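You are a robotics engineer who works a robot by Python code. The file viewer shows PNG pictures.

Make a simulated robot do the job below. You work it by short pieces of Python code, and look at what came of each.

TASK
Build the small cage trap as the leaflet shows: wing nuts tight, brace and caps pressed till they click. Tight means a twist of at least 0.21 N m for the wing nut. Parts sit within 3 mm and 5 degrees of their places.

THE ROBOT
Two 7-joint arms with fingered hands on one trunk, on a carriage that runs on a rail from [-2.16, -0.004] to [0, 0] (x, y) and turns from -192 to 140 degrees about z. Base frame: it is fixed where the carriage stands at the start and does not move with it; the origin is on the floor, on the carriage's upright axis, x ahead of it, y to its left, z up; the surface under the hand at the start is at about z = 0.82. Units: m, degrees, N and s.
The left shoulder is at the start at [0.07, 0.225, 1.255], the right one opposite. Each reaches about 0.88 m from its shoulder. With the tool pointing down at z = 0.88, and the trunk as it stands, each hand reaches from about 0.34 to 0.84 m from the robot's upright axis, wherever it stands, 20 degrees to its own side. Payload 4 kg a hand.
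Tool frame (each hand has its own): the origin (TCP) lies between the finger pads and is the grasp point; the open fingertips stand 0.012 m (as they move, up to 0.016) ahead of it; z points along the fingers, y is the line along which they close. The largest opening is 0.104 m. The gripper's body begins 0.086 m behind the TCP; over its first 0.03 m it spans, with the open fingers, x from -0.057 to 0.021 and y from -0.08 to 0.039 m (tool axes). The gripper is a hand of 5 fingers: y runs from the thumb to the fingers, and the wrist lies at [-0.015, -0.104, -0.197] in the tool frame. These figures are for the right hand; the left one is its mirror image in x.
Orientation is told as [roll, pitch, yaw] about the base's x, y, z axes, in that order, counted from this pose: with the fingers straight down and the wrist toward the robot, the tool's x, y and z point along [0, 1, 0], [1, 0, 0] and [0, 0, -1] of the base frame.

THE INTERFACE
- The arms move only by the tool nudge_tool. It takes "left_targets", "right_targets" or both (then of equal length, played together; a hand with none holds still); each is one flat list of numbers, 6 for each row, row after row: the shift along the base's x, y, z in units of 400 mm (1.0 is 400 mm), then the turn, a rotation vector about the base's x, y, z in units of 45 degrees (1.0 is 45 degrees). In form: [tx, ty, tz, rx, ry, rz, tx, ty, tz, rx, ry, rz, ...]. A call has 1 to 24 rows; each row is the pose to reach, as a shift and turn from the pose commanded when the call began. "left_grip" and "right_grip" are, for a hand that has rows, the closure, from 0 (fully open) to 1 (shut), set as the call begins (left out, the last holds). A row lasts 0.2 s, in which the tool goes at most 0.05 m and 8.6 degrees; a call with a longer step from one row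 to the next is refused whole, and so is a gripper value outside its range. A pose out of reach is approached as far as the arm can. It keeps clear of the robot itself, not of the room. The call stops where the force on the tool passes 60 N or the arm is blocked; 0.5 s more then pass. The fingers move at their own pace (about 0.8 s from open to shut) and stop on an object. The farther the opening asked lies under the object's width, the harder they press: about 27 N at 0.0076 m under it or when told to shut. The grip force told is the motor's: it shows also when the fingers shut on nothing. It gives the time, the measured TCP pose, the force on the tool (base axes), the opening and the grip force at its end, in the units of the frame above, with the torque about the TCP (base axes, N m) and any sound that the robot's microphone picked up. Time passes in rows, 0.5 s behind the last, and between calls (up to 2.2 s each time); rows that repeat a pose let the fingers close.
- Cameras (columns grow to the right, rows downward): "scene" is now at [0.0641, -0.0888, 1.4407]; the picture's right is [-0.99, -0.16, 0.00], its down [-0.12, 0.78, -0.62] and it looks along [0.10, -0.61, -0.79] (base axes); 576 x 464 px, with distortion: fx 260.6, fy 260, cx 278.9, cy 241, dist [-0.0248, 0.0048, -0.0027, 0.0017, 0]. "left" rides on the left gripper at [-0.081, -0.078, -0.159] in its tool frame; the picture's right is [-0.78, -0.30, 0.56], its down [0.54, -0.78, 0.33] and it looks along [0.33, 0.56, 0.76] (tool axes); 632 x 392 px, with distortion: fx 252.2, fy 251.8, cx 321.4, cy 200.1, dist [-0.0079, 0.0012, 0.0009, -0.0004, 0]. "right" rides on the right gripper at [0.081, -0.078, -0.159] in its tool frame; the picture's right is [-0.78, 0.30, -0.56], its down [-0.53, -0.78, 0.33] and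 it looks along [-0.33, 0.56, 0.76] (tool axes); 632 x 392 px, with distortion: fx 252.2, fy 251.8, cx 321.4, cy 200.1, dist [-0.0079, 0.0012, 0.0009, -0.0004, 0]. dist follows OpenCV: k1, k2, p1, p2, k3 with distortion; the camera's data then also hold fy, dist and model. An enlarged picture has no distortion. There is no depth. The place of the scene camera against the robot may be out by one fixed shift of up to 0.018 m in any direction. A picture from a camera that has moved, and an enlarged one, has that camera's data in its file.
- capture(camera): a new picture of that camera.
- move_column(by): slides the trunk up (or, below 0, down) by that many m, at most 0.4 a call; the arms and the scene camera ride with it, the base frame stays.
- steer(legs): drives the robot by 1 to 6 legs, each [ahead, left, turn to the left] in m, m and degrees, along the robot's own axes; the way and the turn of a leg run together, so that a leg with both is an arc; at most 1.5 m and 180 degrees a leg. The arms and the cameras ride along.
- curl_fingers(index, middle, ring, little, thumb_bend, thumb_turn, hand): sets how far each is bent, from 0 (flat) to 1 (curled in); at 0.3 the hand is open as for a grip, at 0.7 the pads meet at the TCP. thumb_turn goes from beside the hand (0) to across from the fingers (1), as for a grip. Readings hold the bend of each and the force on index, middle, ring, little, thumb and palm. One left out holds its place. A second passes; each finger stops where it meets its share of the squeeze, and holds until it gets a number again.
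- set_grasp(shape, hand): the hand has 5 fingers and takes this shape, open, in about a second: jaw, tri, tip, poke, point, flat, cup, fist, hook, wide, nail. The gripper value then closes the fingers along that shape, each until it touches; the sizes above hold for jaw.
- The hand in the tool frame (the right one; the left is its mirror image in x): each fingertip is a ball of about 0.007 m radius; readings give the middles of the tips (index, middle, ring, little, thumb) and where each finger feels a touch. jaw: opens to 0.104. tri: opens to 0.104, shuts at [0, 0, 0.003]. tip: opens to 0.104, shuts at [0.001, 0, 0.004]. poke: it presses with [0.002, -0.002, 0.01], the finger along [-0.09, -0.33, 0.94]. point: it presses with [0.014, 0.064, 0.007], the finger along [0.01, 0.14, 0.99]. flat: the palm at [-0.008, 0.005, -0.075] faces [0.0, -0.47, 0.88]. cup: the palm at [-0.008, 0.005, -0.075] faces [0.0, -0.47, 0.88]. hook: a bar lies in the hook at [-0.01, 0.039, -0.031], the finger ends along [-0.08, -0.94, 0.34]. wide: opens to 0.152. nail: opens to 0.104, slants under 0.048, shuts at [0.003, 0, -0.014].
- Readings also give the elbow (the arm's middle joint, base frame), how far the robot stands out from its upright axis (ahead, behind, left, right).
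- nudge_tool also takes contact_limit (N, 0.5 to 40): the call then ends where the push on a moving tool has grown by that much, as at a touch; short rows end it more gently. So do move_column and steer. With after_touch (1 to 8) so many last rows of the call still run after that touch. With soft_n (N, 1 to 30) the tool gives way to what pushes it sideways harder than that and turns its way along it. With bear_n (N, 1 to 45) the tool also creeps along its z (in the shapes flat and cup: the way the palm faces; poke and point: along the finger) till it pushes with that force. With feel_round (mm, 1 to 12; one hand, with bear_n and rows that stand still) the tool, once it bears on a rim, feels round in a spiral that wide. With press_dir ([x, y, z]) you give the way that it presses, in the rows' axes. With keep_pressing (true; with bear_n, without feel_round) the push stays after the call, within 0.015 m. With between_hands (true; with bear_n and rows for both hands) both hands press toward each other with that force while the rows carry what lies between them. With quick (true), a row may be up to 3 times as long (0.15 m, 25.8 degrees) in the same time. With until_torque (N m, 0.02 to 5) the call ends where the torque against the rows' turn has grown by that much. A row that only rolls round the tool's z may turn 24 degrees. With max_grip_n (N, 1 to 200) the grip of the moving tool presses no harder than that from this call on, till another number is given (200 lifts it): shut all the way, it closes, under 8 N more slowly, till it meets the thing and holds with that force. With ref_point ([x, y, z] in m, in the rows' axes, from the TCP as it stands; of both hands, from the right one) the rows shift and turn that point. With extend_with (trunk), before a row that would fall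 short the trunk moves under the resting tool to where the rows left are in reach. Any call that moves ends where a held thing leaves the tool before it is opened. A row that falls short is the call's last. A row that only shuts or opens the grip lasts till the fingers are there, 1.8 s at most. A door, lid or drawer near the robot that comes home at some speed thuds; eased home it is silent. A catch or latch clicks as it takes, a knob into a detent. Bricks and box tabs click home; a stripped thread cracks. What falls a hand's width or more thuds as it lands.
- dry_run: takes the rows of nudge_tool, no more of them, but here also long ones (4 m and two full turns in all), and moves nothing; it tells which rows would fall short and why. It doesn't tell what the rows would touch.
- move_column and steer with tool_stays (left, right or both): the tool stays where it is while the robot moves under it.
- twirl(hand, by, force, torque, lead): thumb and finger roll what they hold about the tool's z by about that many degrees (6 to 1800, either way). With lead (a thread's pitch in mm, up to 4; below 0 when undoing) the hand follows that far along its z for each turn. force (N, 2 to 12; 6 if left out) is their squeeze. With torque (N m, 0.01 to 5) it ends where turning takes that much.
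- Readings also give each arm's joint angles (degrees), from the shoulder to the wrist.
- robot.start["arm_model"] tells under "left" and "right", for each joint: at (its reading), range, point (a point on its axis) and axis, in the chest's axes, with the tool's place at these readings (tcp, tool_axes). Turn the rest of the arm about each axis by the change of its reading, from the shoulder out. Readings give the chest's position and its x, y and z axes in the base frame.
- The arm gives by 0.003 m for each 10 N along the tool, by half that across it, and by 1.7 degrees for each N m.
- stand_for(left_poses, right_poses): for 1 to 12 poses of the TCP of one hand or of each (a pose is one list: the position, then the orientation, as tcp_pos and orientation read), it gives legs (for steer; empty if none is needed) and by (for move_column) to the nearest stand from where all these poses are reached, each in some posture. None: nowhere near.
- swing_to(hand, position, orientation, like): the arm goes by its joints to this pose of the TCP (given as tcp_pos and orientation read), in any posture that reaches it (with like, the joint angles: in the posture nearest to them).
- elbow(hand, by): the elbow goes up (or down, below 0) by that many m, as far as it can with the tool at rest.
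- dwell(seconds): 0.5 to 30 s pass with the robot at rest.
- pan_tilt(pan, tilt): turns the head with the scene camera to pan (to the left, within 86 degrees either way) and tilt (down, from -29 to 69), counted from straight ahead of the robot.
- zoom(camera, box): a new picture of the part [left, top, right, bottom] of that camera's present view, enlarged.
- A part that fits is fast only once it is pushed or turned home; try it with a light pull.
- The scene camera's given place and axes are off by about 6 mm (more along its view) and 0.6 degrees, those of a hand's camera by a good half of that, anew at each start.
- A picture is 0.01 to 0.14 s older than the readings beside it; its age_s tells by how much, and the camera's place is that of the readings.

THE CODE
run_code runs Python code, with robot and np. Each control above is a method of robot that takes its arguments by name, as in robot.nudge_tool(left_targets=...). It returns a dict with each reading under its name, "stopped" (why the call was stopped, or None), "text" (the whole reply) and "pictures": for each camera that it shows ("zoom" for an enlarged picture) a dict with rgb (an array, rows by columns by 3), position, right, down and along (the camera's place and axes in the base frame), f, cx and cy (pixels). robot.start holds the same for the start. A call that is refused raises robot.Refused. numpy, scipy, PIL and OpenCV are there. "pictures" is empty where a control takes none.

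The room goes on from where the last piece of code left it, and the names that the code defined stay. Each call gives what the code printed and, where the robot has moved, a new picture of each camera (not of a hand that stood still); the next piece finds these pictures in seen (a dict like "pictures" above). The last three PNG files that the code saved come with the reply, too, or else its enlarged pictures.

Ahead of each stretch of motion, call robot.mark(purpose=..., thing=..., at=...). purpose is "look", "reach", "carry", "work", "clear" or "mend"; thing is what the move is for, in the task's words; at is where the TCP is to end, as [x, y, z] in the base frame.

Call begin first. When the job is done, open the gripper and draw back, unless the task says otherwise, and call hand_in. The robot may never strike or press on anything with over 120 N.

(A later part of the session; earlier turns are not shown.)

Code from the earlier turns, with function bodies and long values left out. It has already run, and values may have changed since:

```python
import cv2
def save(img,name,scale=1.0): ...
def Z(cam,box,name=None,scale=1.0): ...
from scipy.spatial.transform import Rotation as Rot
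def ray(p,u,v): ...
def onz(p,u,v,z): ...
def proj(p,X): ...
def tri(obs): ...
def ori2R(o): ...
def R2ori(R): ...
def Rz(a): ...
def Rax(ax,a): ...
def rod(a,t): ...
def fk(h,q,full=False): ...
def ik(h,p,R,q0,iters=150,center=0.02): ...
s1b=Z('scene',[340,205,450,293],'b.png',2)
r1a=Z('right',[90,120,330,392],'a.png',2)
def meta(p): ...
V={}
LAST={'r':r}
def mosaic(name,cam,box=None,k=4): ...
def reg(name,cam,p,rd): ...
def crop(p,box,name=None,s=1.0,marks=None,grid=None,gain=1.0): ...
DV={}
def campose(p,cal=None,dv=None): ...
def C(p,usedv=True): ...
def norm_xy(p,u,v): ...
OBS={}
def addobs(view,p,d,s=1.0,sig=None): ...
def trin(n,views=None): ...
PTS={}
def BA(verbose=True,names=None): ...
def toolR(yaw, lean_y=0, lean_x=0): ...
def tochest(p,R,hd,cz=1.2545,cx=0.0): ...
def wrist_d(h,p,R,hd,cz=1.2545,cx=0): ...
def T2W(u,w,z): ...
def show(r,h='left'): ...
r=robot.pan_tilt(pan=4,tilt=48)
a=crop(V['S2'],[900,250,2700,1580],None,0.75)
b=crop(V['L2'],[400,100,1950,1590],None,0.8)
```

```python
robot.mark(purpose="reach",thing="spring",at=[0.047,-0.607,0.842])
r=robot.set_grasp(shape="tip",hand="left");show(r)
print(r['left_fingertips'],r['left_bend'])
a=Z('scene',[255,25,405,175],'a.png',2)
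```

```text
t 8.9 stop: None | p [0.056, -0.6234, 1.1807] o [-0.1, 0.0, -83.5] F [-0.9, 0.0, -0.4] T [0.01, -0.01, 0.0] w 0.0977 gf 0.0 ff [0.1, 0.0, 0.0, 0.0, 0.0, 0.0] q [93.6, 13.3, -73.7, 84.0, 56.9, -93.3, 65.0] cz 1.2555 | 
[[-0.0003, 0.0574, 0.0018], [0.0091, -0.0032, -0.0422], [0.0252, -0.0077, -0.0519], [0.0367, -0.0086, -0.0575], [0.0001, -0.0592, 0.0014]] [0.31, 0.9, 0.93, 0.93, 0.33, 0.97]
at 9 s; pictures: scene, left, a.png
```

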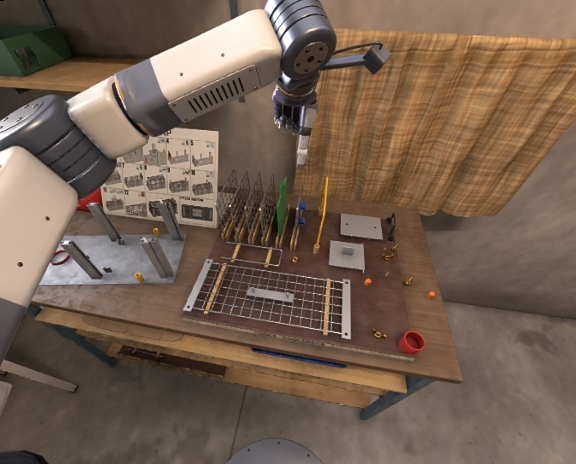

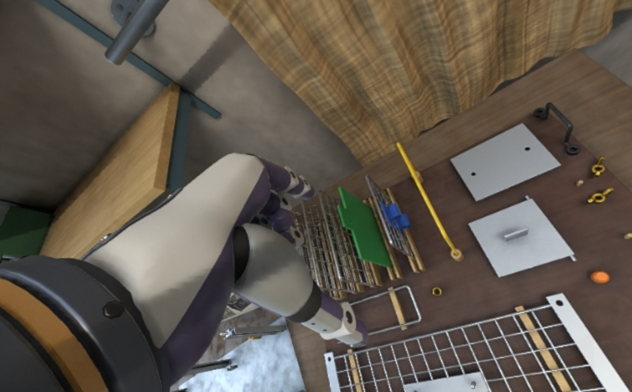

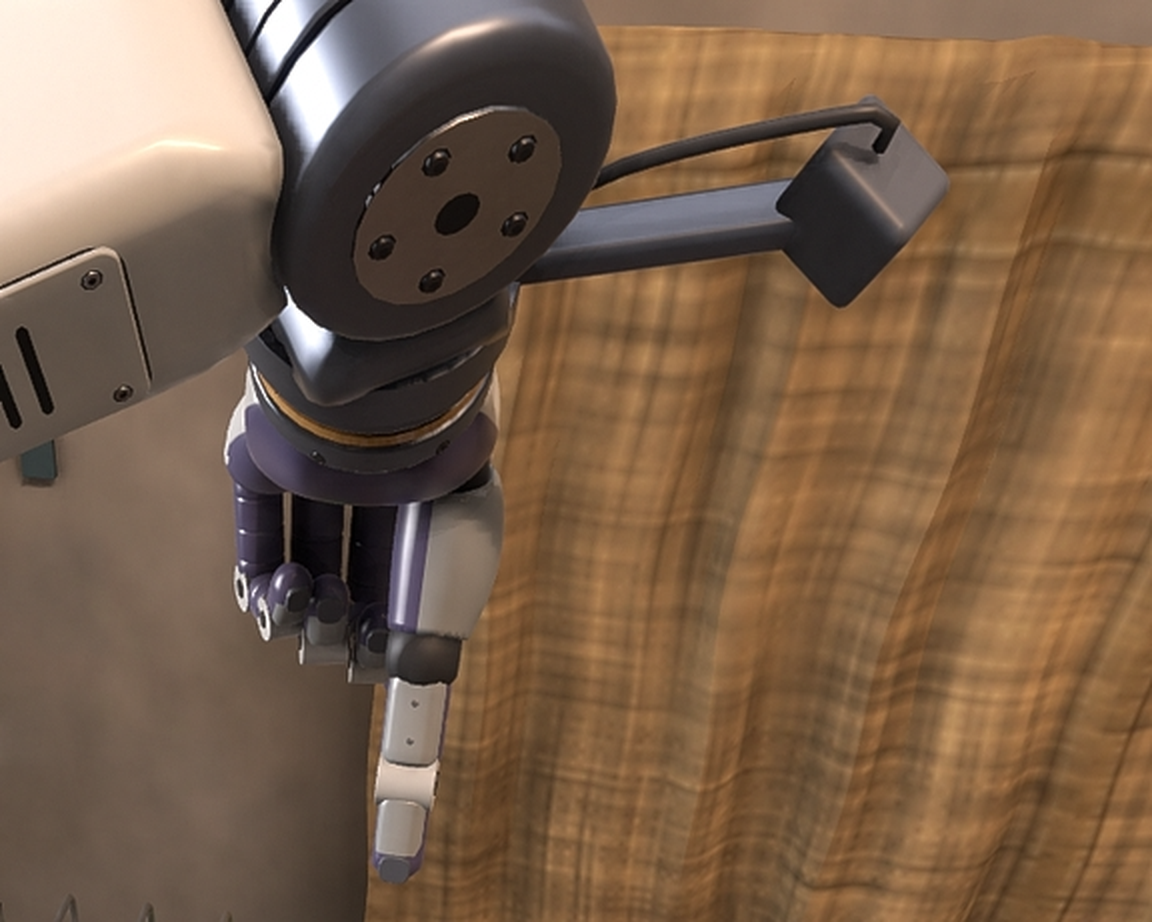

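```python
def ortho(p,O,e1,e2,r1,r2,res,gain=1.0):
    # picture of the plane O+a*e1+b*e2, a in r1 (to the right), b in r2 (downward)
    a=np.arange(r1[0],r1[1],res);b=np.arange(r2[0],r2[1],res)
    A,B=np.meshgrid(a,b);X=np.array(O)+A[...,None]*np.array(e1)+B[...,None]*np.array(e2)-p['position']
    z=X@p['along'];x=X@p['right']/z;y=X@p['down']/z
    if p.get('dist') is not None:
        k1,k2,p1,p2,_=p['dist'];r_=x*x+y*y;g=1+k1*r_+k2*r_*r_
        x,y=x*g+2*p1*x*y+p2*(r_+2*x*x),y*g+p1*(r_+2*y*y)+2*p2*x*y
    u=(x*p['f']+p['cx']).astype(np.float32);v=(y*p.get('fy',p['f'])+p['cy']).astype(np.float32);u[z<0.01]=-1e4
    im=cv2.remap(p['rgb'],u,v,cv2.INTER_CUBIC)
    if gain!=1: im=np.clip(255*(im/255.)**(1/gain),0,255).astype(np.uint8)
    return im
def gridded(im,r1,r2,res,step,label=''):
    im=im.copy();ov=im.copy()
    for a in np.arange(np.ceil(r1[0]/step-1e-6)*step,r1[1],step):
        x=int(round((a-r1[0])/res));cv2.line(ov,(x,0),(x,im.shape[0]),(0,255,255),1)
    for b in np.arange(np.ceil(r2[0]/step-1e-6)*step,r2[1],step):
        y=int(round((b-r2[0])/res));cv2.line(ov,(0,y),(im.shape[1],y),(0,255,255),1)
    im=cv2.addWeighted(ov,0.3,im,0.7,0)
    for a in np.arange(np.ceil(r1[0]/step-1e-6)*step,r1[1],step):
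        cv2.putText(im,'%d'%round(a*1000),(int((a-r1[0])/res)+2,11),0,0.38,(255,255,0),1,cv2.LINE_AA)
    for b in np.arange(np.ceil(r2[0]/step-1e-6)*step,r2[1],step):
        cv2.putText(im,'%d'%round(b*1000),(2,int((b-r2[0])/res)-2),0,0.38,(255,255,0),1,cv2.LINE_AA)
    if label: cv2.putText(im,label,(im.shape[1]//2-30,im.shape[0]-6),0,0.5,(255,0,255),1,cv2.LINE_AA)
    return im
def tile(ims,n,name='a.png'):
    h=max(i.shape[0] for i in ims);w=max(i.shape[1] for i in ims);m=-(-len(ims)//n)
    o=np.zeros((m*(h+3),n*(w+3),3),np.uint8)
    for k,i in enumerate(ims):o[k//n*(h+3):k//n*(h+3)+i.shape[0],k%n*(w+3):k%n*(w+3)+i.shape[1]]=i
    save(o,name)
d=PTS['pRN']-PTS['pFN'];TY=np.degrees(np.arctan2(d[1],d[0]));TC=((PTS['pRN']+PTS['pFF'])/2)[:2];print(TY,TC,np.linalg.norm(d),np.linalg.norm(PTS['pFF']-PTS['pFN']))
def EU():return Rz(TY)[:,0]
def EW():return Rz(TY)[:,1]
EZ=np.array([0,0,1.])
def W2T(X): return np.r_[Rz(TY)[:2,:2].T@(np.array(X)[:2]-TC),X[2]]
def ttop(v,u,w,z,half,res=0.0001,step=0.005,gain=1.3):
    # seen from above with the robot below: u to the left, so show -u to the right
    hu,hw=(half,half) if np.isscalar(half) else half
    p=C(v);r1=(-u-hu,-u+hu);r2=(w-hw,w+hw)
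    return gridded(ortho(p,T2W(0,0,z),-EU(),EW(),r1,r2,res,gain),r1,r2,res,step,p['name']+' z%.3f'%z)
for n in['sFN','sFF','sRN','sRF','kN','kF']:print(n,W2T(PTS[n]))
save(ttop('L1',0,0,0.823,(0.24,0.11),0.00033,0.02),'a.png')
ims=[ttop(v,u,w,0.972,0.022) for v in('L1','S1') for u,w in[(0.194,-0.072),(0,-0.072),(-0.194,-0.072)]]
tile(ims,3,'b.png')
```

```text
11.88372755685791 [ 0.6064 -0.5213] 0.44390791839966004 0.1882039992975202
sFN [-0.1956  0.0725  0.9874]
sFF [-0.1952 -0.0714  0.987 ]
sRN [0.1873 0.076  0.9929]
sRF [ 0.1907 -0.0695  0.9892]
kN [-0.1311  0.0862  0.8534]
kF [-0.131  -0.0851  0.8522]
at 9 s; pictures: a.png, b.png
```

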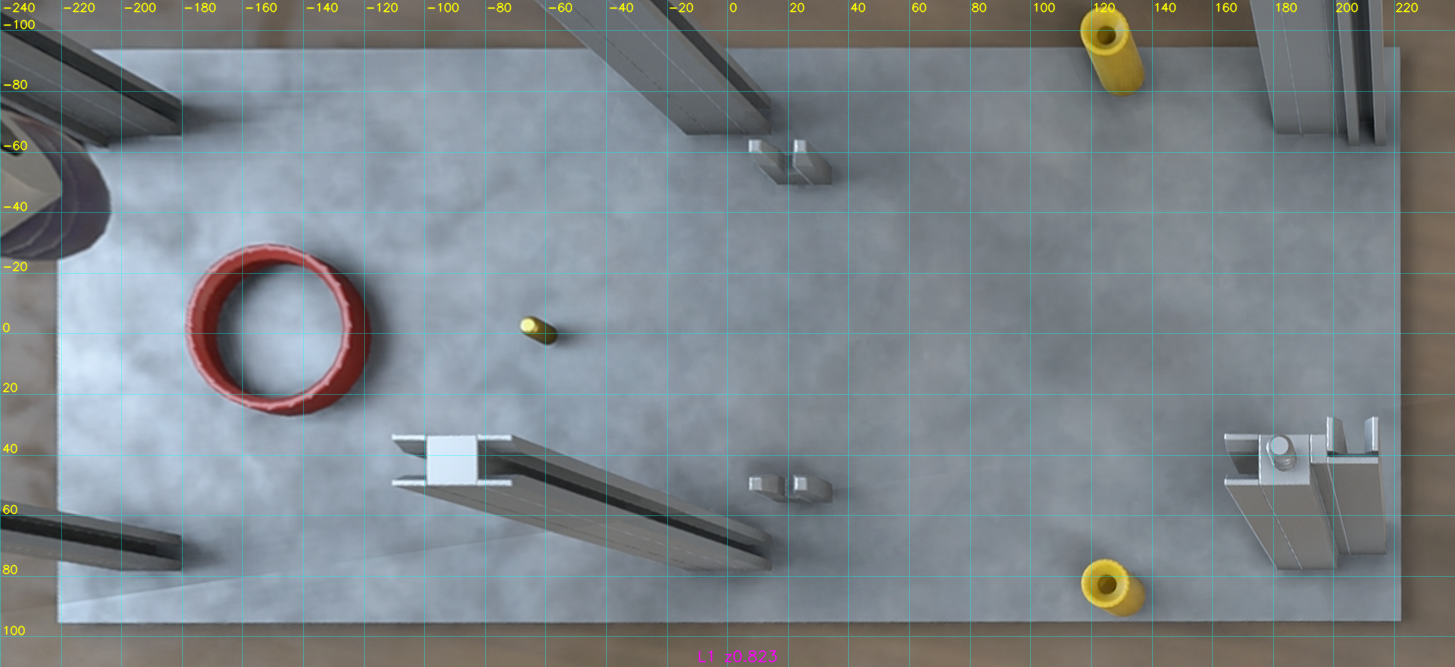

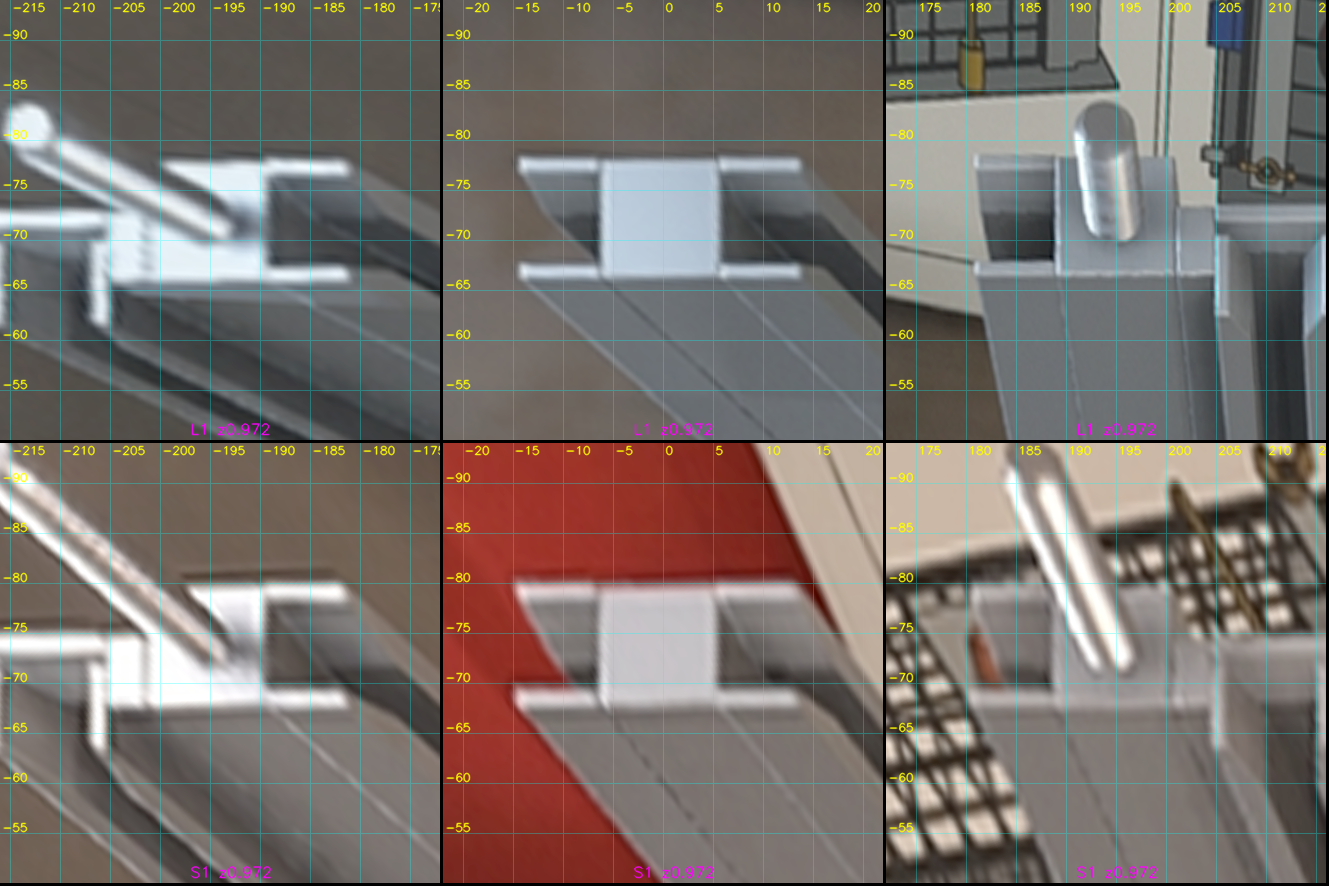

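```python
CMD={}
def meas(h='left',r=None):
    r=r or LAST['r'];return np.array(r[h+'_tcp_pos']),ori2R(r[h+'_orientation'])
for h in('left','right'):CMD[h]=meas(h)
def rv(R):return Rot.from_matrix(R).as_rotvec()
def plan(wps,h='left',v=0.042,w=7.5,blend=0.05,start=None,ease=True):
    # wps: (pos, R or None[, speed in m per row]); rounded corners, eased ends
    p0,R0_=start or CMD[h];P=[np.array(p0,float)];RR=[R0_];VV=[]
    for x in wps:
        P.append(np.array(x[0],float));RR.append(RR[-1] if x[1] is None else x[1]);VV.append(x[2] if len(x)>2 else v)
    n=len(VV)
    def seg(i,t):return P[i]+(P[i+1]-P[i])*t,Rot.from_rotvec(rv(RR[i+1]@RR[i].T)*t).as_matrix()@RR[i]
    Ls=[max(np.linalg.norm(P[i+1]-P[i]),0.33*np.linalg.norm(rv(RR[i+1]@RR[i].T)),1e-6) for i in range(n)]
    bl=[0]+[min(blend,0.45*Ls[i],0.45*Ls[i+1]) for i in range(n-1)]+[0]
    D=[]
    for i in range(n):
        for t in np.linspace(bl[i]/Ls[i],1-bl[i+1]/Ls[i],60):D.append((*seg(i,t),VV[i]))
        if i<n-1:
            a=seg(i,1-bl[i+1]/Ls[i]);c=seg(i+1,bl[i+1]/Ls[i+1]);Rm=RR[i+1];ra=rv(a[1]@Rm.T);rc=rv(c[1]@Rm.T)
            for t in np.linspace(0,1,22)[1:-1]:
                D.append(((1-t)**2*a[0]+2*t*(1-t)*P[i+1]+t*t*c[0],Rot.from_rotvec((1-t)**2*ra+t*t*rc).as_matrix()@Rm,VV[i]*(1-t)+VV[i+1]*t))
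    dt=[0]+[max(np.linalg.norm(D[k][0]-D[k-1][0])/D[k][2],np.degrees(np.linalg.norm(rv(D[k][1]@D[k-1][1].T)))/w,1e-9) for k in range(1,len(D))]
    S=np.cumsum(dt);tot=S[-1]
    N=max(1,int(np.ceil(tot+(1.4 if ease and tot>0.8 else 0)-1e-6)))
    st=np.ones(N)
    if ease and N>=3: st[0]=0.5;st[-1]=0.4
    if ease and N>=5: st[1]=0.85;st[-2]=0.75
    while tot/st.sum()>1.04: st=np.insert(st,len(st)//2,1.0)
    out=[]
    for s in np.cumsum(st)/st.sum()*tot:
        k=int(np.clip(np.searchsorted(S,s),1,len(S)-1));t=np.clip((s-S[k-1])/(S[k]-S[k-1]),0,1)
        out.append((D[k-1][0]+(D[k][0]-D[k-1][0])*t,Rot.from_rotvec(rv(D[k][1]@D[k-1][1].T)*t).as_matrix()@D[k-1][1]))
    return out
def torows(poses,h='left'):
    p0,R0_=CMD[h];return [float(x) for p,R in poses for x in np.r_[(p-p0)/0.4,np.degrees(rv(R@R0_.T))/45]]
def dry(poses,h='left'):
    if len(poses)>24: poses=[poses[int(round(i))] for i in np.linspace(0,len(poses)-1,24)]
    return robot.dry_run(**{h+'_targets':torows(poses,h)})['text']
def run(poses,h='left',grip=None,sync=False,**kw):
    for i in range(0,len(poses),24):
        ch=poses[i:i+24];a={h+'_targets':torows(ch,h)}
        if grip is not None and i==0:a[h+'_grip']=float(grip)
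        r=robot.nudge_tool(**a,**kw);show(r,h)
        m=meas(h)
        if r['stopped'] or sync or 'bear_n' in kw or 'soft_n' in kw:
            CMD[h]=m
            if r['stopped']:return r
        else:
            CMD[h]=ch[-1]
            print('   meas-cmd mm',np.round((m[0]-CMD[h][0])*1000,1),'deg',np.round(np.degrees(rv(m[1]@CMD[h][1].T)),2))
    return r
def go(wps,h='left',grip=None,v=0.042,w=7.5,blend=0.05,hold=0,**kw):
    ps=plan(wps,h,v,w,blend);return run(ps+[ps[-1]]*hold,h,grip,**kw)
def G(width):return float(np.clip(1-width/0.104,0,1))
spr=PTS['spr']
ps=plan([([spr[0],spr[1]+0.012,1.03],toolR(-45)),([spr[0],spr[1],0.875],toolR(-40))])
print(len(ps),dry(ps))
robot.mark(purpose="reach",thing="spring",at=[spr[0],spr[1],0.842])
r=run(ps,grip=G(0.034))
print(r['left_fingertips'])
```

```text
10 every row is in reach
left fingertips at the last pose, as now bent (base frame): [[0.092, -0.643, 0.873], [0.05, -0.597, 0.922], [0.058, -0.582, 0.93], [0.063, -0.573, 0.936], [0.001, -0.567, 0.873]]
t 13.4 stop: None | p [0.0462, -0.6044, 0.8781] o [0.1, 0.1, -40.0] F [0.2, -0.7, -1.1] T [-0.01, -0.04, -0.01] w 0.0326 gf 0.0 ff [0.1, 0.1, 0.0, 0.2, 0.0, 0.0] q [70.3, -0.4, -93.9, 66.2, 39.5, -94.3, 114.5] cz 1.2568 | left joints allow a turn about the tool's z of: [90.0, -40.0]
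   meas-cmd mm [-0.8  2.4  3.1] deg [ 0.14  0.01 -0.  ]
[[0.0, 0.0246, 0.0035], [0.0091, -0.0028, -0.0473], [0.0254, -0.0068, -0.0551], [0.0355, -0.0089, -0.0614], [-0.0009, -0.0241, 0.0035]]
at 13 s; pictures: scene, left
```

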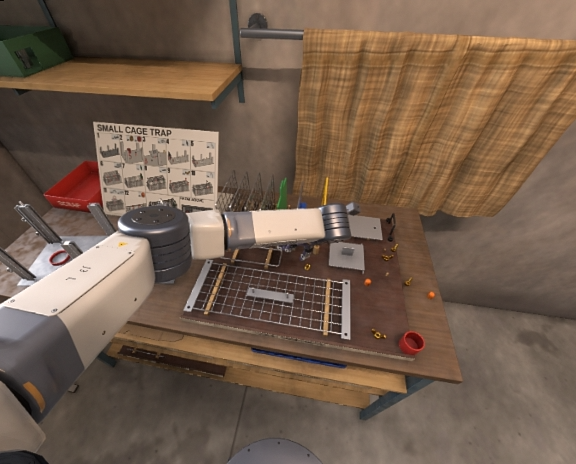

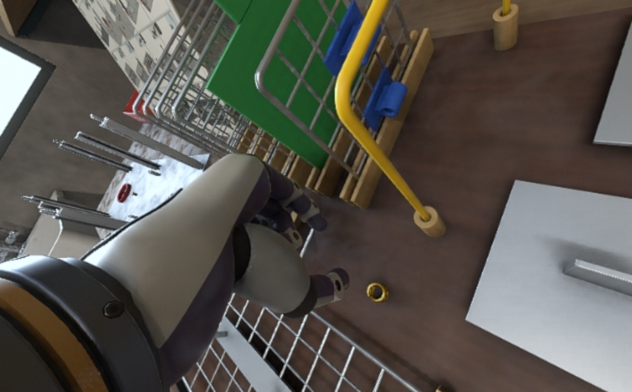

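```python
c=robot.capture(camera='left');print(c['text'],[k for k in c if k not in('pictures','text')])
def mount(p,h='left'):
    rd=p['rd'];R=ori2R(rd[h+'_orientation']);t=np.array(rd[h+'_tcp_pos'])
    return R.T@(p['position']-t),R.T@np.array([p['right'],p['down'],p['along']]).T
for n in('L0','L1','L2'):print(mount(V[n]))
mosaic('L3','left',[0,0,632,392],3)
print(mount(V['L3']), mount(dict(seen['left'],rd=LAST['r'])))
```

```text
taken ['stopped', 'taken']
(array([-0.0801, -0.0786, -0.1575]), array([[-0.7771,  0.5341,  0.333 ],
       [-0.2965, -0.7774,  0.5549],
       [ 0.5551,  0.3324,  0.7624]]))
(array([-0.0814, -0.0785, -0.1585]), array([[-0.7769,  0.5338,  0.3337],
       [-0.2961, -0.7776,  0.5547],
       [ 0.5555,  0.3322,  0.7623]]))
(array([-0.0805, -0.0804, -0.1578]), array([[-0.7752,  0.5366,  0.3334],
       [-0.2981, -0.7758,  0.5561],
       [ 0.5572,  0.3316,  0.7613]]))
(array([-0.0813, -0.079 , -0.1567]), array([[-0.7747,  0.5362,  0.335 ],
       [-0.297 , -0.7763,  0.556 ],
       [ 0.5583,  0.3313,  0.7607]])) (array([-0.0813, -0.0791, -0.1568]), array([[-0.7742,  0.5368,  0.3352],
       [-0.2976, -0.7763,  0.5557],
       [ 0.5586,  0.3306,  0.7608]]))
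at 14 s; pictures: 135_zoom.png, 136_zoom.png, 137_zoom.png
```

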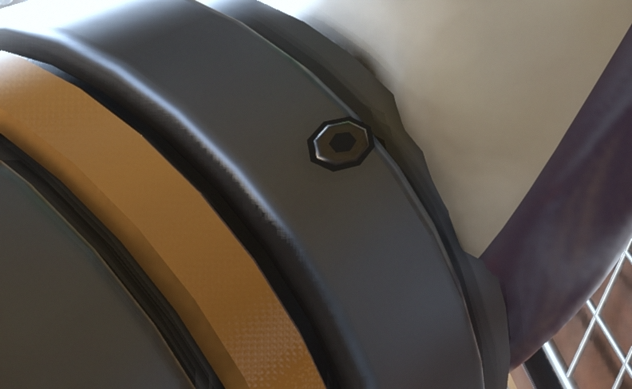

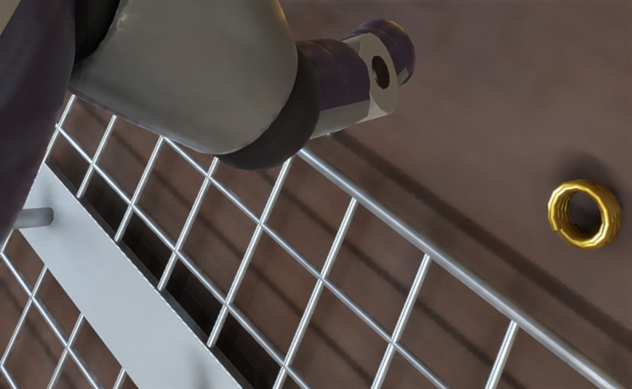

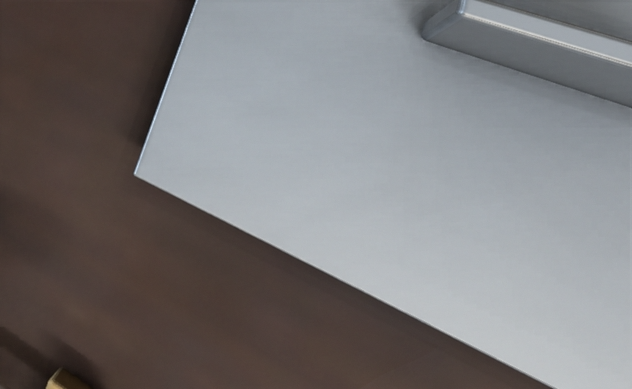

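```python
MT={'left':np.array([-0.081,-0.0785,-0.1585])}
MR={'left':Rot.from_matrix([mount(V[n])[1] for n in('L0','L1','L2','L3')]).mean().as_matrix()}
def tcp_of(p,h='left',usedv=True):
    if isinstance(p,str):p=V[p]
    Rc=np.array([p['right'],p['down'],p['along']]).T;U,_,Wt=np.linalg.svd(Rc);R=U@Wt@MR[h].T;t=p['position']-R@MT[h]
    d=DV.get(p['name']) if usedv else None
    if d is not None:
        Q=Rot.from_rotvec(d[3:]).as_matrix();t=p['position']+d[:3]+Q@(t-p['position']);R=Q@R
    return t,R
PK={}
def montage(v,names,half=30,s=3.5,n=6,name='a.png',gain=1.3):
    p=C(v);ims=[];PK.clear()
    for k in names:
        X=PTS[k];u,w_=proj(p,X)[0]
        if not(0<u<p['rgb'].shape[1] and 0<w_<p['rgb'].shape[0]) or (X-p['position'])@p['along']<0:continue
        M=np.array([[s,0,-(u-half)*s],[0,s,-(w_-half)*s]]);N=int(2*half*s)
        im=cv2.warpAffine(p['rgb'],M,(N,N),flags=cv2.INTER_CUBIC);im=np.clip(255*(im/255.)**(1/gain),0,255).astype(np.uint8)
        c=int(round(half*s))
        for a,b in[((c-22,c),(c-8,c)),((c+8,c),(c+22,c)),((c,c-22),(c,c-8)),((c,c+8),(c,c+22))]:cv2.line(im,a,b,(0,255,0),1)
        cv2.putText(im,k,(3,12),0,0.45,(255,0,255),1,cv2.LINE_AA)
        j=len(ims);PK[k]=(v,u,w_,s,j%n*(N+3)+half*s,j//n*(N+3)+half*s);ims.append(im)
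    tile(ims,n,name)
def picks(d,sig=1.0):
    for k,(x,y) in d.items():
        v,u,w_,s,x0,y0=PK[k];addobs(v,V[v],{k:(u+(x-x0)/s,w_+(y-y0)/s)},1,sig/V[v]['f'])
montage('L3',['tA','tD','gA','gD','spr','tb1','drn','dr','w1','w2','sFN','sFF','sRN','sRF','pFF','rs1','h1','scr'] if 'rs1' in PTS else ['tA','tD','gA','gD','spr','tb1','drn','dr','w1','w2','sFN','sFF','sRN','sRF','pFF','rs2','h1','scr'])
p=C('L3');t,R=tcp_of('L3');print(t,R2ori(R))
im=p['rgb'].copy()
def drawball(im,p,X,rad,col=(0,255,0)):
    u,v=proj(p,X)[0];cv2.circle(im,(int(round(u*16)),int(round(v*16))),int(16*rad*p['f']/((X-p['position'])@p['along'])),col,1,cv2.LINE_AA,4)
q=crop(p,[780,540,1250,960],None,2.5,gain=1.5)
for k in(0,4):drawball(q['rgb'],q,t+R@np.array(p['rd']['left_fingertips'][k]),0.007)
save(q['rgb'],'b.png')
```

```text
[ 0.0459 -0.6042  0.8765] [  0.2139   0.0671 -40.0281]
at 14 s; pictures: a.png, b.png
```

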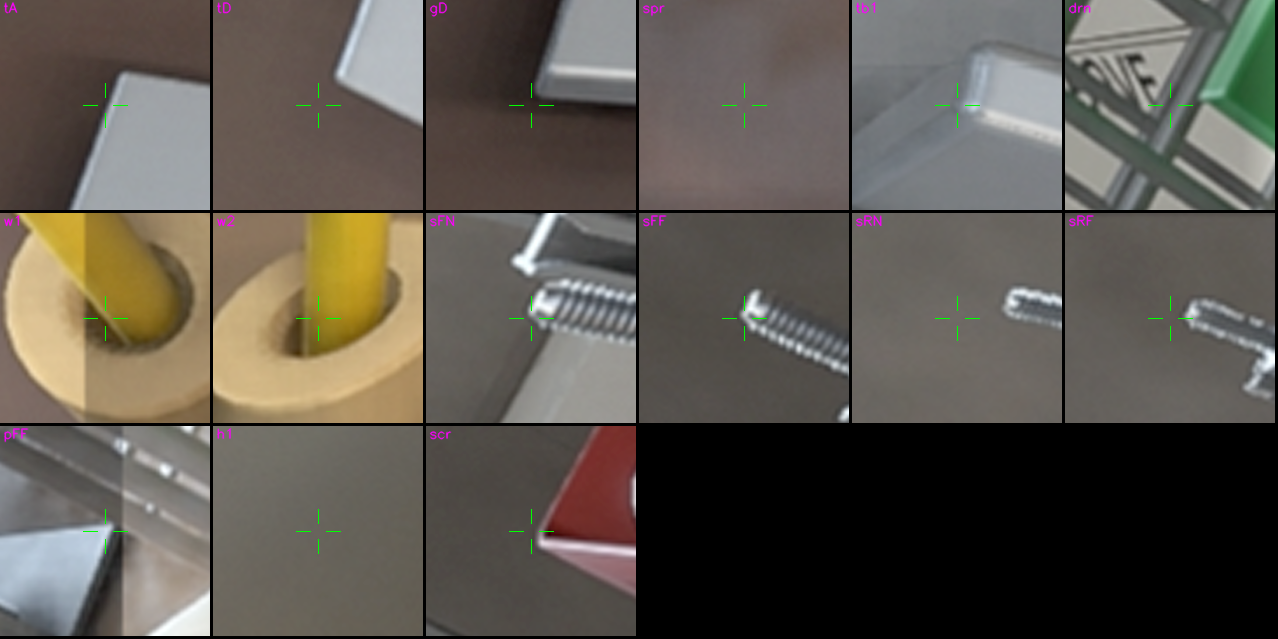

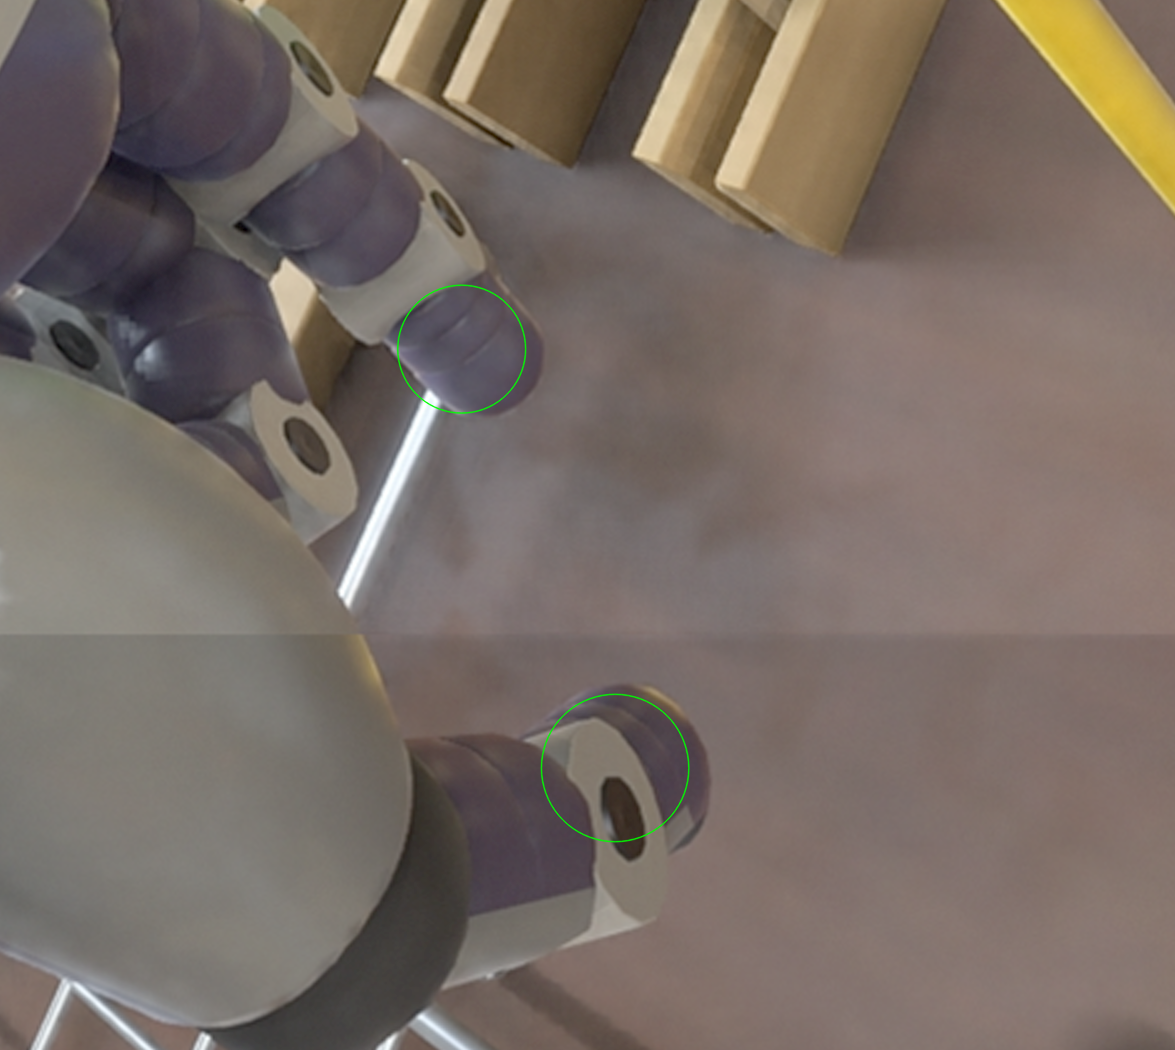

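```python
picks(dict(tA=(122,74),tD=(337,77),gD=(541,83),drn=(1207,97),w1=(137,302),w2=(348,313),sFN=(540,305),sFF=(751,307),sRN=(1010,301),sRF=(1192,312),pFF=(113,524),scr=(541,541)),1.2)
OBS['spr_old']=OBS.pop('spr')
BA()
mosaic('S3','scene',[255,200,450,360],6)
def wtop(v,x,y,z,half,res=0.0001,step=0.005,gain=1.3):
    # seen from above with the robot below: -x to the right, y downward
    hx,hy=(half,half) if np.isscalar(half) else half
    p=C(v);r1=(-x-hx,-x+hx);r2=(y-hy,y+hy)
    return gridded(ortho(p,[0,0,z],[-1,0,0],[0,1,0],r1,r2,res,gain),r1,r2,res,step,p['name']+' z%.3f'%z)
X=onz(C('L3'),*(np.array([377,292])-[321.4,200.1])*3+[V['L3']['cx'],V['L3']['cy']],0.842);print(X)
tile([wtop(v,X[0],X[1],0.842,0.02) for v in('L3','S3')]+[wtop('L2',0.047,-0.607,0.842,0.02)],3,'a.png')
tile([wtop(v,-0.13,-0.58,0.835,(0.24,0.23),0.0007,0.05) for v in('S2','S3')],2,'b.png')
```

```text
scene [ 6.1  2.9 -2.4 -4.9  4.9 -1.4 -0.2  0.1 -6.8] sd [1.7 3.1 3.8 3.2 2.1 2.  1.  1.1 5. ]
left [ 0.5 -0.9  1.8  3.6 -2.2 -2.7] sd [1.6 1.3 2.1 2.8 1.9 1.5]
right [ 0.8 -2.7  1.2  0.7 -1.1  1.5] sd [1.8 1.7 2.3 3.5 3.7 2.6]
nobs 170 med 0.51 >4: [] 0
{'L1': [-0.2, -0.0, -0.1, 0.2, 0.4, -0.1], 'L2': [0.1, -0.3, 0.1, -0.5, -0.2, 0.2], 'L3': [-0.1, 0.1, 0.0, -0.1, -0.0, -0.1], 'R0': [0.3, -0.2, 0.1, -0.1, -0.5, -0.2], 'R1': [-0.1, 0.3, -0.1, 0.4, 0.2, 0.2], 'S0b': [-0.1, 0.0, -0.1, -0.0, 0.5, 0.1], 'S1': [0.1, 0.1, 0.1, 0.1, -0.4, 0.1], 'S2': [-0.1, -0.1, -0.1, -0.0, -0.1, -0.1]}
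[ 0.0095 -0.5905  0.842 ]
at 14 s; pictures: a.png, b.png
```

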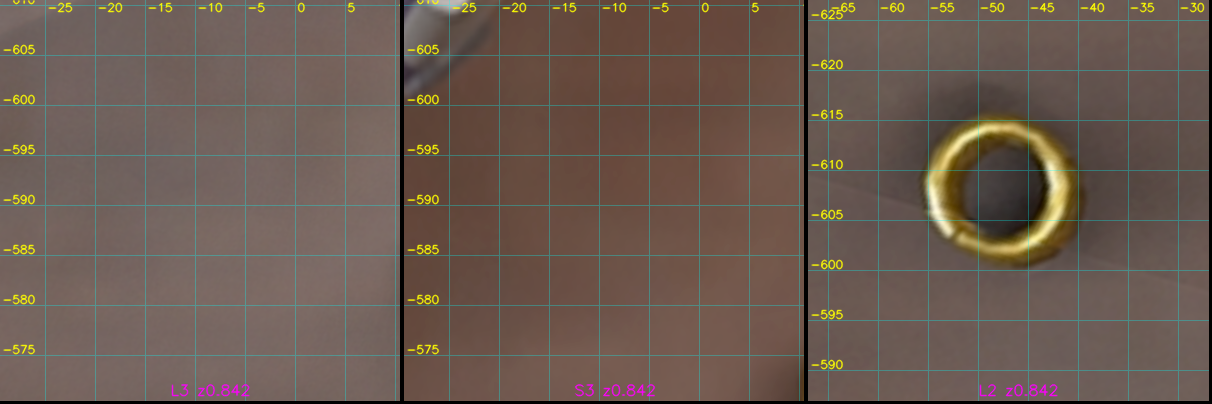

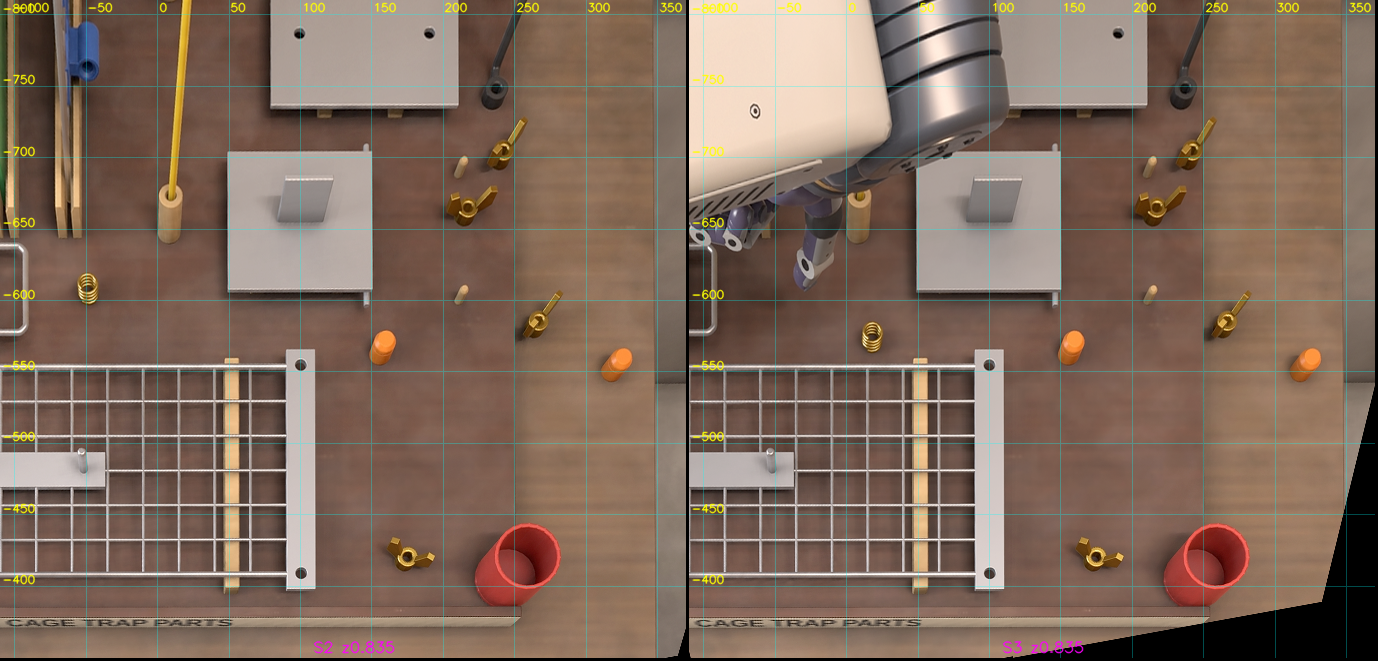

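```python
def look(name,cam,X,rad=0.03,k=6):
    # high resolution picture round the world points X
    c=robot.capture(camera=cam)['pictures'][cam];c=dict(c,cam=cam,name='_',rd=LAST['r']);p=C(c)
    X=np.atleast_2d(X);uv=proj(p,X);rr=rad*p['f']/((X-p['position'])@p['along'])
    box=[(uv[:,0]-rr).min(),(uv[:,1]-rr).min(),(uv[:,0]+rr).max(),(uv[:,1]+rr).max()]
    return mosaic(name,cam,box,k)
X=[-0.018,-0.577,0.84]
look('L3b','left',X,0.02);look('S3b','scene',X,0.02);DV['L3b']=DV['L3']
print(V['L3b']['position']-V['L3']['position'])
tile([wtop(v,X[0],X[1],0.842,0.02) for v in('L3','L3b','S3b')],3,'a.png')
```

```text
[0. 0. 0.]
at 14 s; pictures: a.png
```

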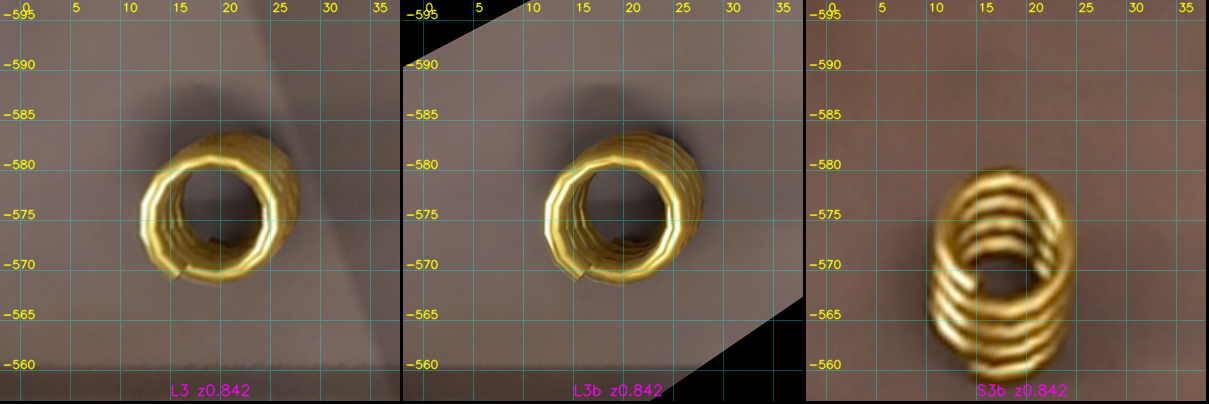

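```python
CMD['left']=tcp_of('L3')
spr=np.array([-0.0191,-0.5756,0.8415])
ps=plan([(spr+[0.004,-0.002,0.028],toolR(-12),0.03),(spr,toolR(-12),0.012)],blend=0.015)
print(len(ps),dry(ps))
robot.mark(purpose="reach",thing="spring",at=spr.tolist())
r=run(ps,grip=G(0.029))
def near(name,k=6,rad=0.035,h='left'):
    return look(name,h,CMD[h][0],rad,k)
def tips(v,q,which=(0,4),h='left'):
    t,R=tcp_of(v,h)
    for k in which:drawball(q['rgb'],q,t+R@np.array(V[v]['rd'][h+'_fingertips'][k]),0.007)
p=near('L4');print(tcp_of('L4')[0],r['left_fingertips'])
q=crop(C('L4'),[0,0,p['rgb'].shape[1],p['rgb'].shape[0]],None,1.2,gain=1.4);tips('L4',q);save(q['rgb'],'a.png')
```

```text
8 left hand would fall short: row 6, 7, 8 (row 6: the arm would meet the robot's body; short by 0.012 m and 1.0 degrees; the last pose is in reach with the trunk moved by -0.15 m; with extend_with the robot looks for a place from which the rows are in reach)
left fingertips at the last pose, as now bent (base frame): [[0.006, -0.582, 0.836], [-0.02, -0.568, 0.887], [-0.019, -0.551, 0.895], [-0.019, -0.54, 0.902], [-0.042, -0.572, 0.837]]
t 15.4 stop: None | p [-0.0138, -0.5802, 0.8633] o [-0.3, -0.1, -12.5] F [0.7, -0.5, -0.6] T [0.0, 0.0, 0.01] w 0.029 gf 0.1 ff [0.0, 0.0, 0.0, 0.0, 0.0, 0.0] q [65.9, -19.6, -88.0, 39.1, 40.0, -103.8, 131.3] cz 1.2567 | left hand out of reach, approached as far as the arm can: row 6 (row 6: the arm would meet the robot's body; short by 0.011 m and 0.0 degrees) / left joints allow a turn about the tool's z of: [130.0, 0.0]
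   meas-cmd mm [ 5.3 -4.6 21.8] deg [-0.31 -0.03 -0.5 ]
[-0.0133 -0.58    0.8645] [[-0.0004, 0.0218, 0.0037], [0.0091, -0.0028, -0.0473], [0.0254, -0.0068, -0.0551], [0.0378, -0.0097, -0.0612], [-0.0007, -0.023, 0.0029]]
at 15 s; pictures: scene, left, a.png
```

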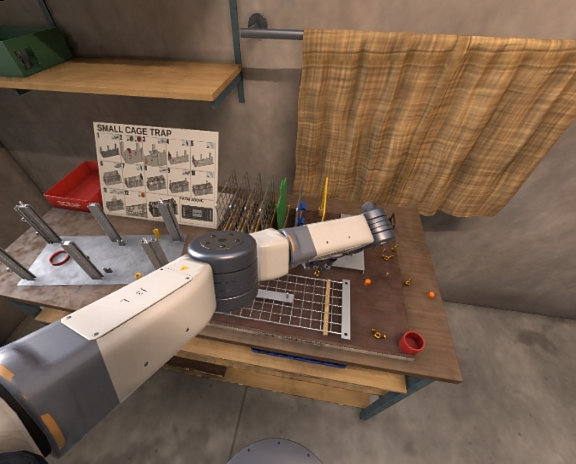

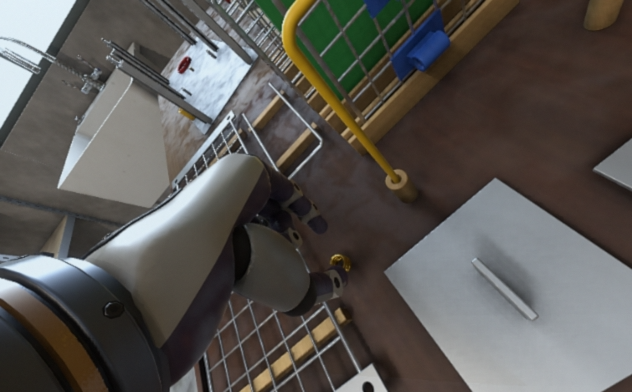

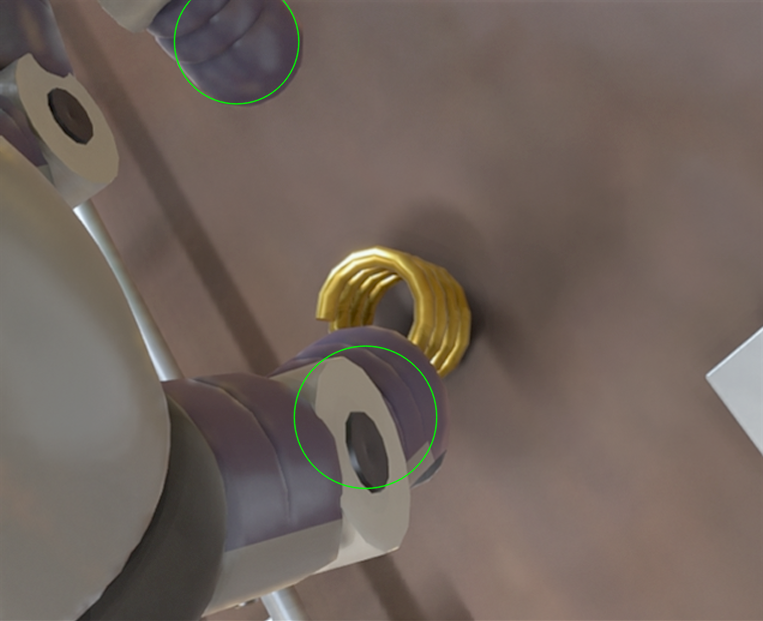

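```python
_run0=run
def run(poses,h='left',grip=None,force=False,**kw):
    t=dry(poses,h)
    if not t.startswith('every row') and not force: raise RuntimeError(t)
    return _run0(poses,h,grip,**kw)
robot.mark(purpose="reach",thing="spring",at=spr.tolist())
r=robot.steer(legs=[[0,0,-29]],tool_stays="left");show(r);print(r['robot x, y, heading'],r['right_tcp_pos'])
mosaic('L5','left',[120,0,632,392],3);print(tcp_of('L5')[0],R2ori(tcp_of('L5')[1]))
montage('L5',['tA','tD','tB','tC','gA','gD','tb1','tb2','drn','w1','w2','sFN','sFF','sRN','sRF','pFF','pFN','h1','h3','ut1','ut2','kN','kF'],n=7,half=26)
```

```text
t 19.9 stop: None | p [-0.011, -0.5802, 0.8635] o [-0.2, -0.1, -12.0] F [-0.6, 0.3, -0.4] T [0.0, -0.01, 0.0] w 0.029 gf 0.1 ff [0.1, 0.2, 0.0, 0.0, 0.0, 0.0] q [62.7, 25.9, -82.6, 81.5, 50.6, -115.4, 153.6] cz 1.2565 | 
[-0.0016, 0.0009, -112.4] [-0.7361, 0.056, 1.0737]
[-0.0097 -0.5796  0.8632] [ -0.2007  -0.1798 -12.1518]
at 20 s; pictures: scene, right, a.png
```

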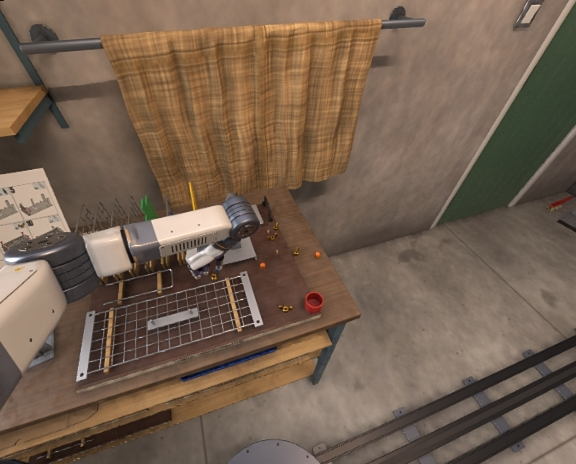

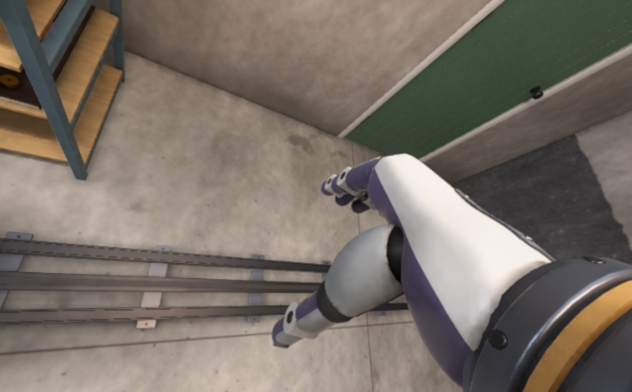

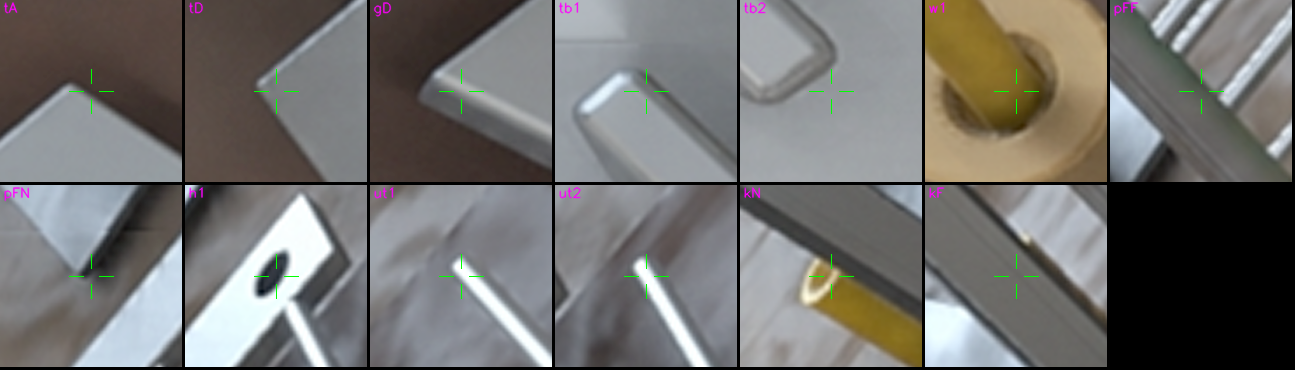

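```python
picks(dict(tA=(71,85),tD=(258,86),gD=(436,73),w1=(997,85),pFN=(79,272),h1=(272,273),ut1=(457,263),ut2=(639,262),kN=(819,281)),1.2)
BA()
CMD['left']=tcp_of('L5');print(CMD['left'][0])
tile([wtop(v,-0.019,-0.576,0.840,0.02) for v in('L3b','L4','L5')],3,'a.png')
for y in(-12,-16,-20):
    print(dry(plan([(spr+[0.001,0,0.012],toolR(y),0.012),(spr,toolR(y),0.01)],blend=0.01)))
```

```text
scene [ 6.   3.2 -2.7 -4.6  5.1 -1.7 -0.1  0.2 -7.1] sd [1.6 3.1 3.8 3.  1.9 1.8 1.  1.1 5. ]
left [ 0.2 -0.2  1.6  3.5 -1.5 -2.8] sd [1.5 1.1 1.9 2.3 1.8 1.3]
right [ 0.7 -2.7  0.8  1.5 -1.9  1.2] sd [1.7 1.6 2.2 3.4 3.6 2.5]
nobs 179 med 0.54 >4: [] 0
{'L2': [-0.0, -0.3, 0.1, -0.6, -0.1, 0.1], 'L3': [0.2, 0.2, 0.4, -0.1, -0.3, 0.0], 'L5': [-0.1, -0.1, -0.4, 0.1, 0.3, -0.1], 'R0': [0.3, -0.2, 0.1, -0.2, -0.4, -0.2], 'R1': [-0.0, 0.3, -0.0, 0.5, 0.2, 0.2], 'S0b': [-0.1, 0.0, -0.1, -0.0, 0.5, 0.1], 'S1': [0.1, 0.1, 0.1, 0.1, -0.4, 0.1], 'S2': [-0.1, -0.1, -0.1, -0.0, -0.1, -0.2]}
[-0.0099 -0.5797  0.8628]
every row is in reach
left fingertips at the last pose, as now bent (base frame): [[0.001, -0.58, 0.838], [-0.022, -0.566, 0.889], [-0.021, -0.55, 0.897], [-0.021, -0.538, 0.903], [-0.042, -0.571, 0.839]]
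every row is in reach
left fingertips at the last pose, as now bent (base frame): [[0.001, -0.582, 0.838], [-0.021, -0.566, 0.889], [-0.02, -0.55, 0.897], [-0.018, -0.538, 0.903], [-0.042, -0.569, 0.839]]
every row is in reach
left fingertips at the last pose, as now bent (base frame): [[0.0, -0.583, 0.838], [-0.02, -0.566, 0.889], [-0.018, -0.55, 0.897], [-0.015, -0.538, 0.903], [-0.041, -0.568, 0.839]]
at 20 s; pictures: scene, a.png
```

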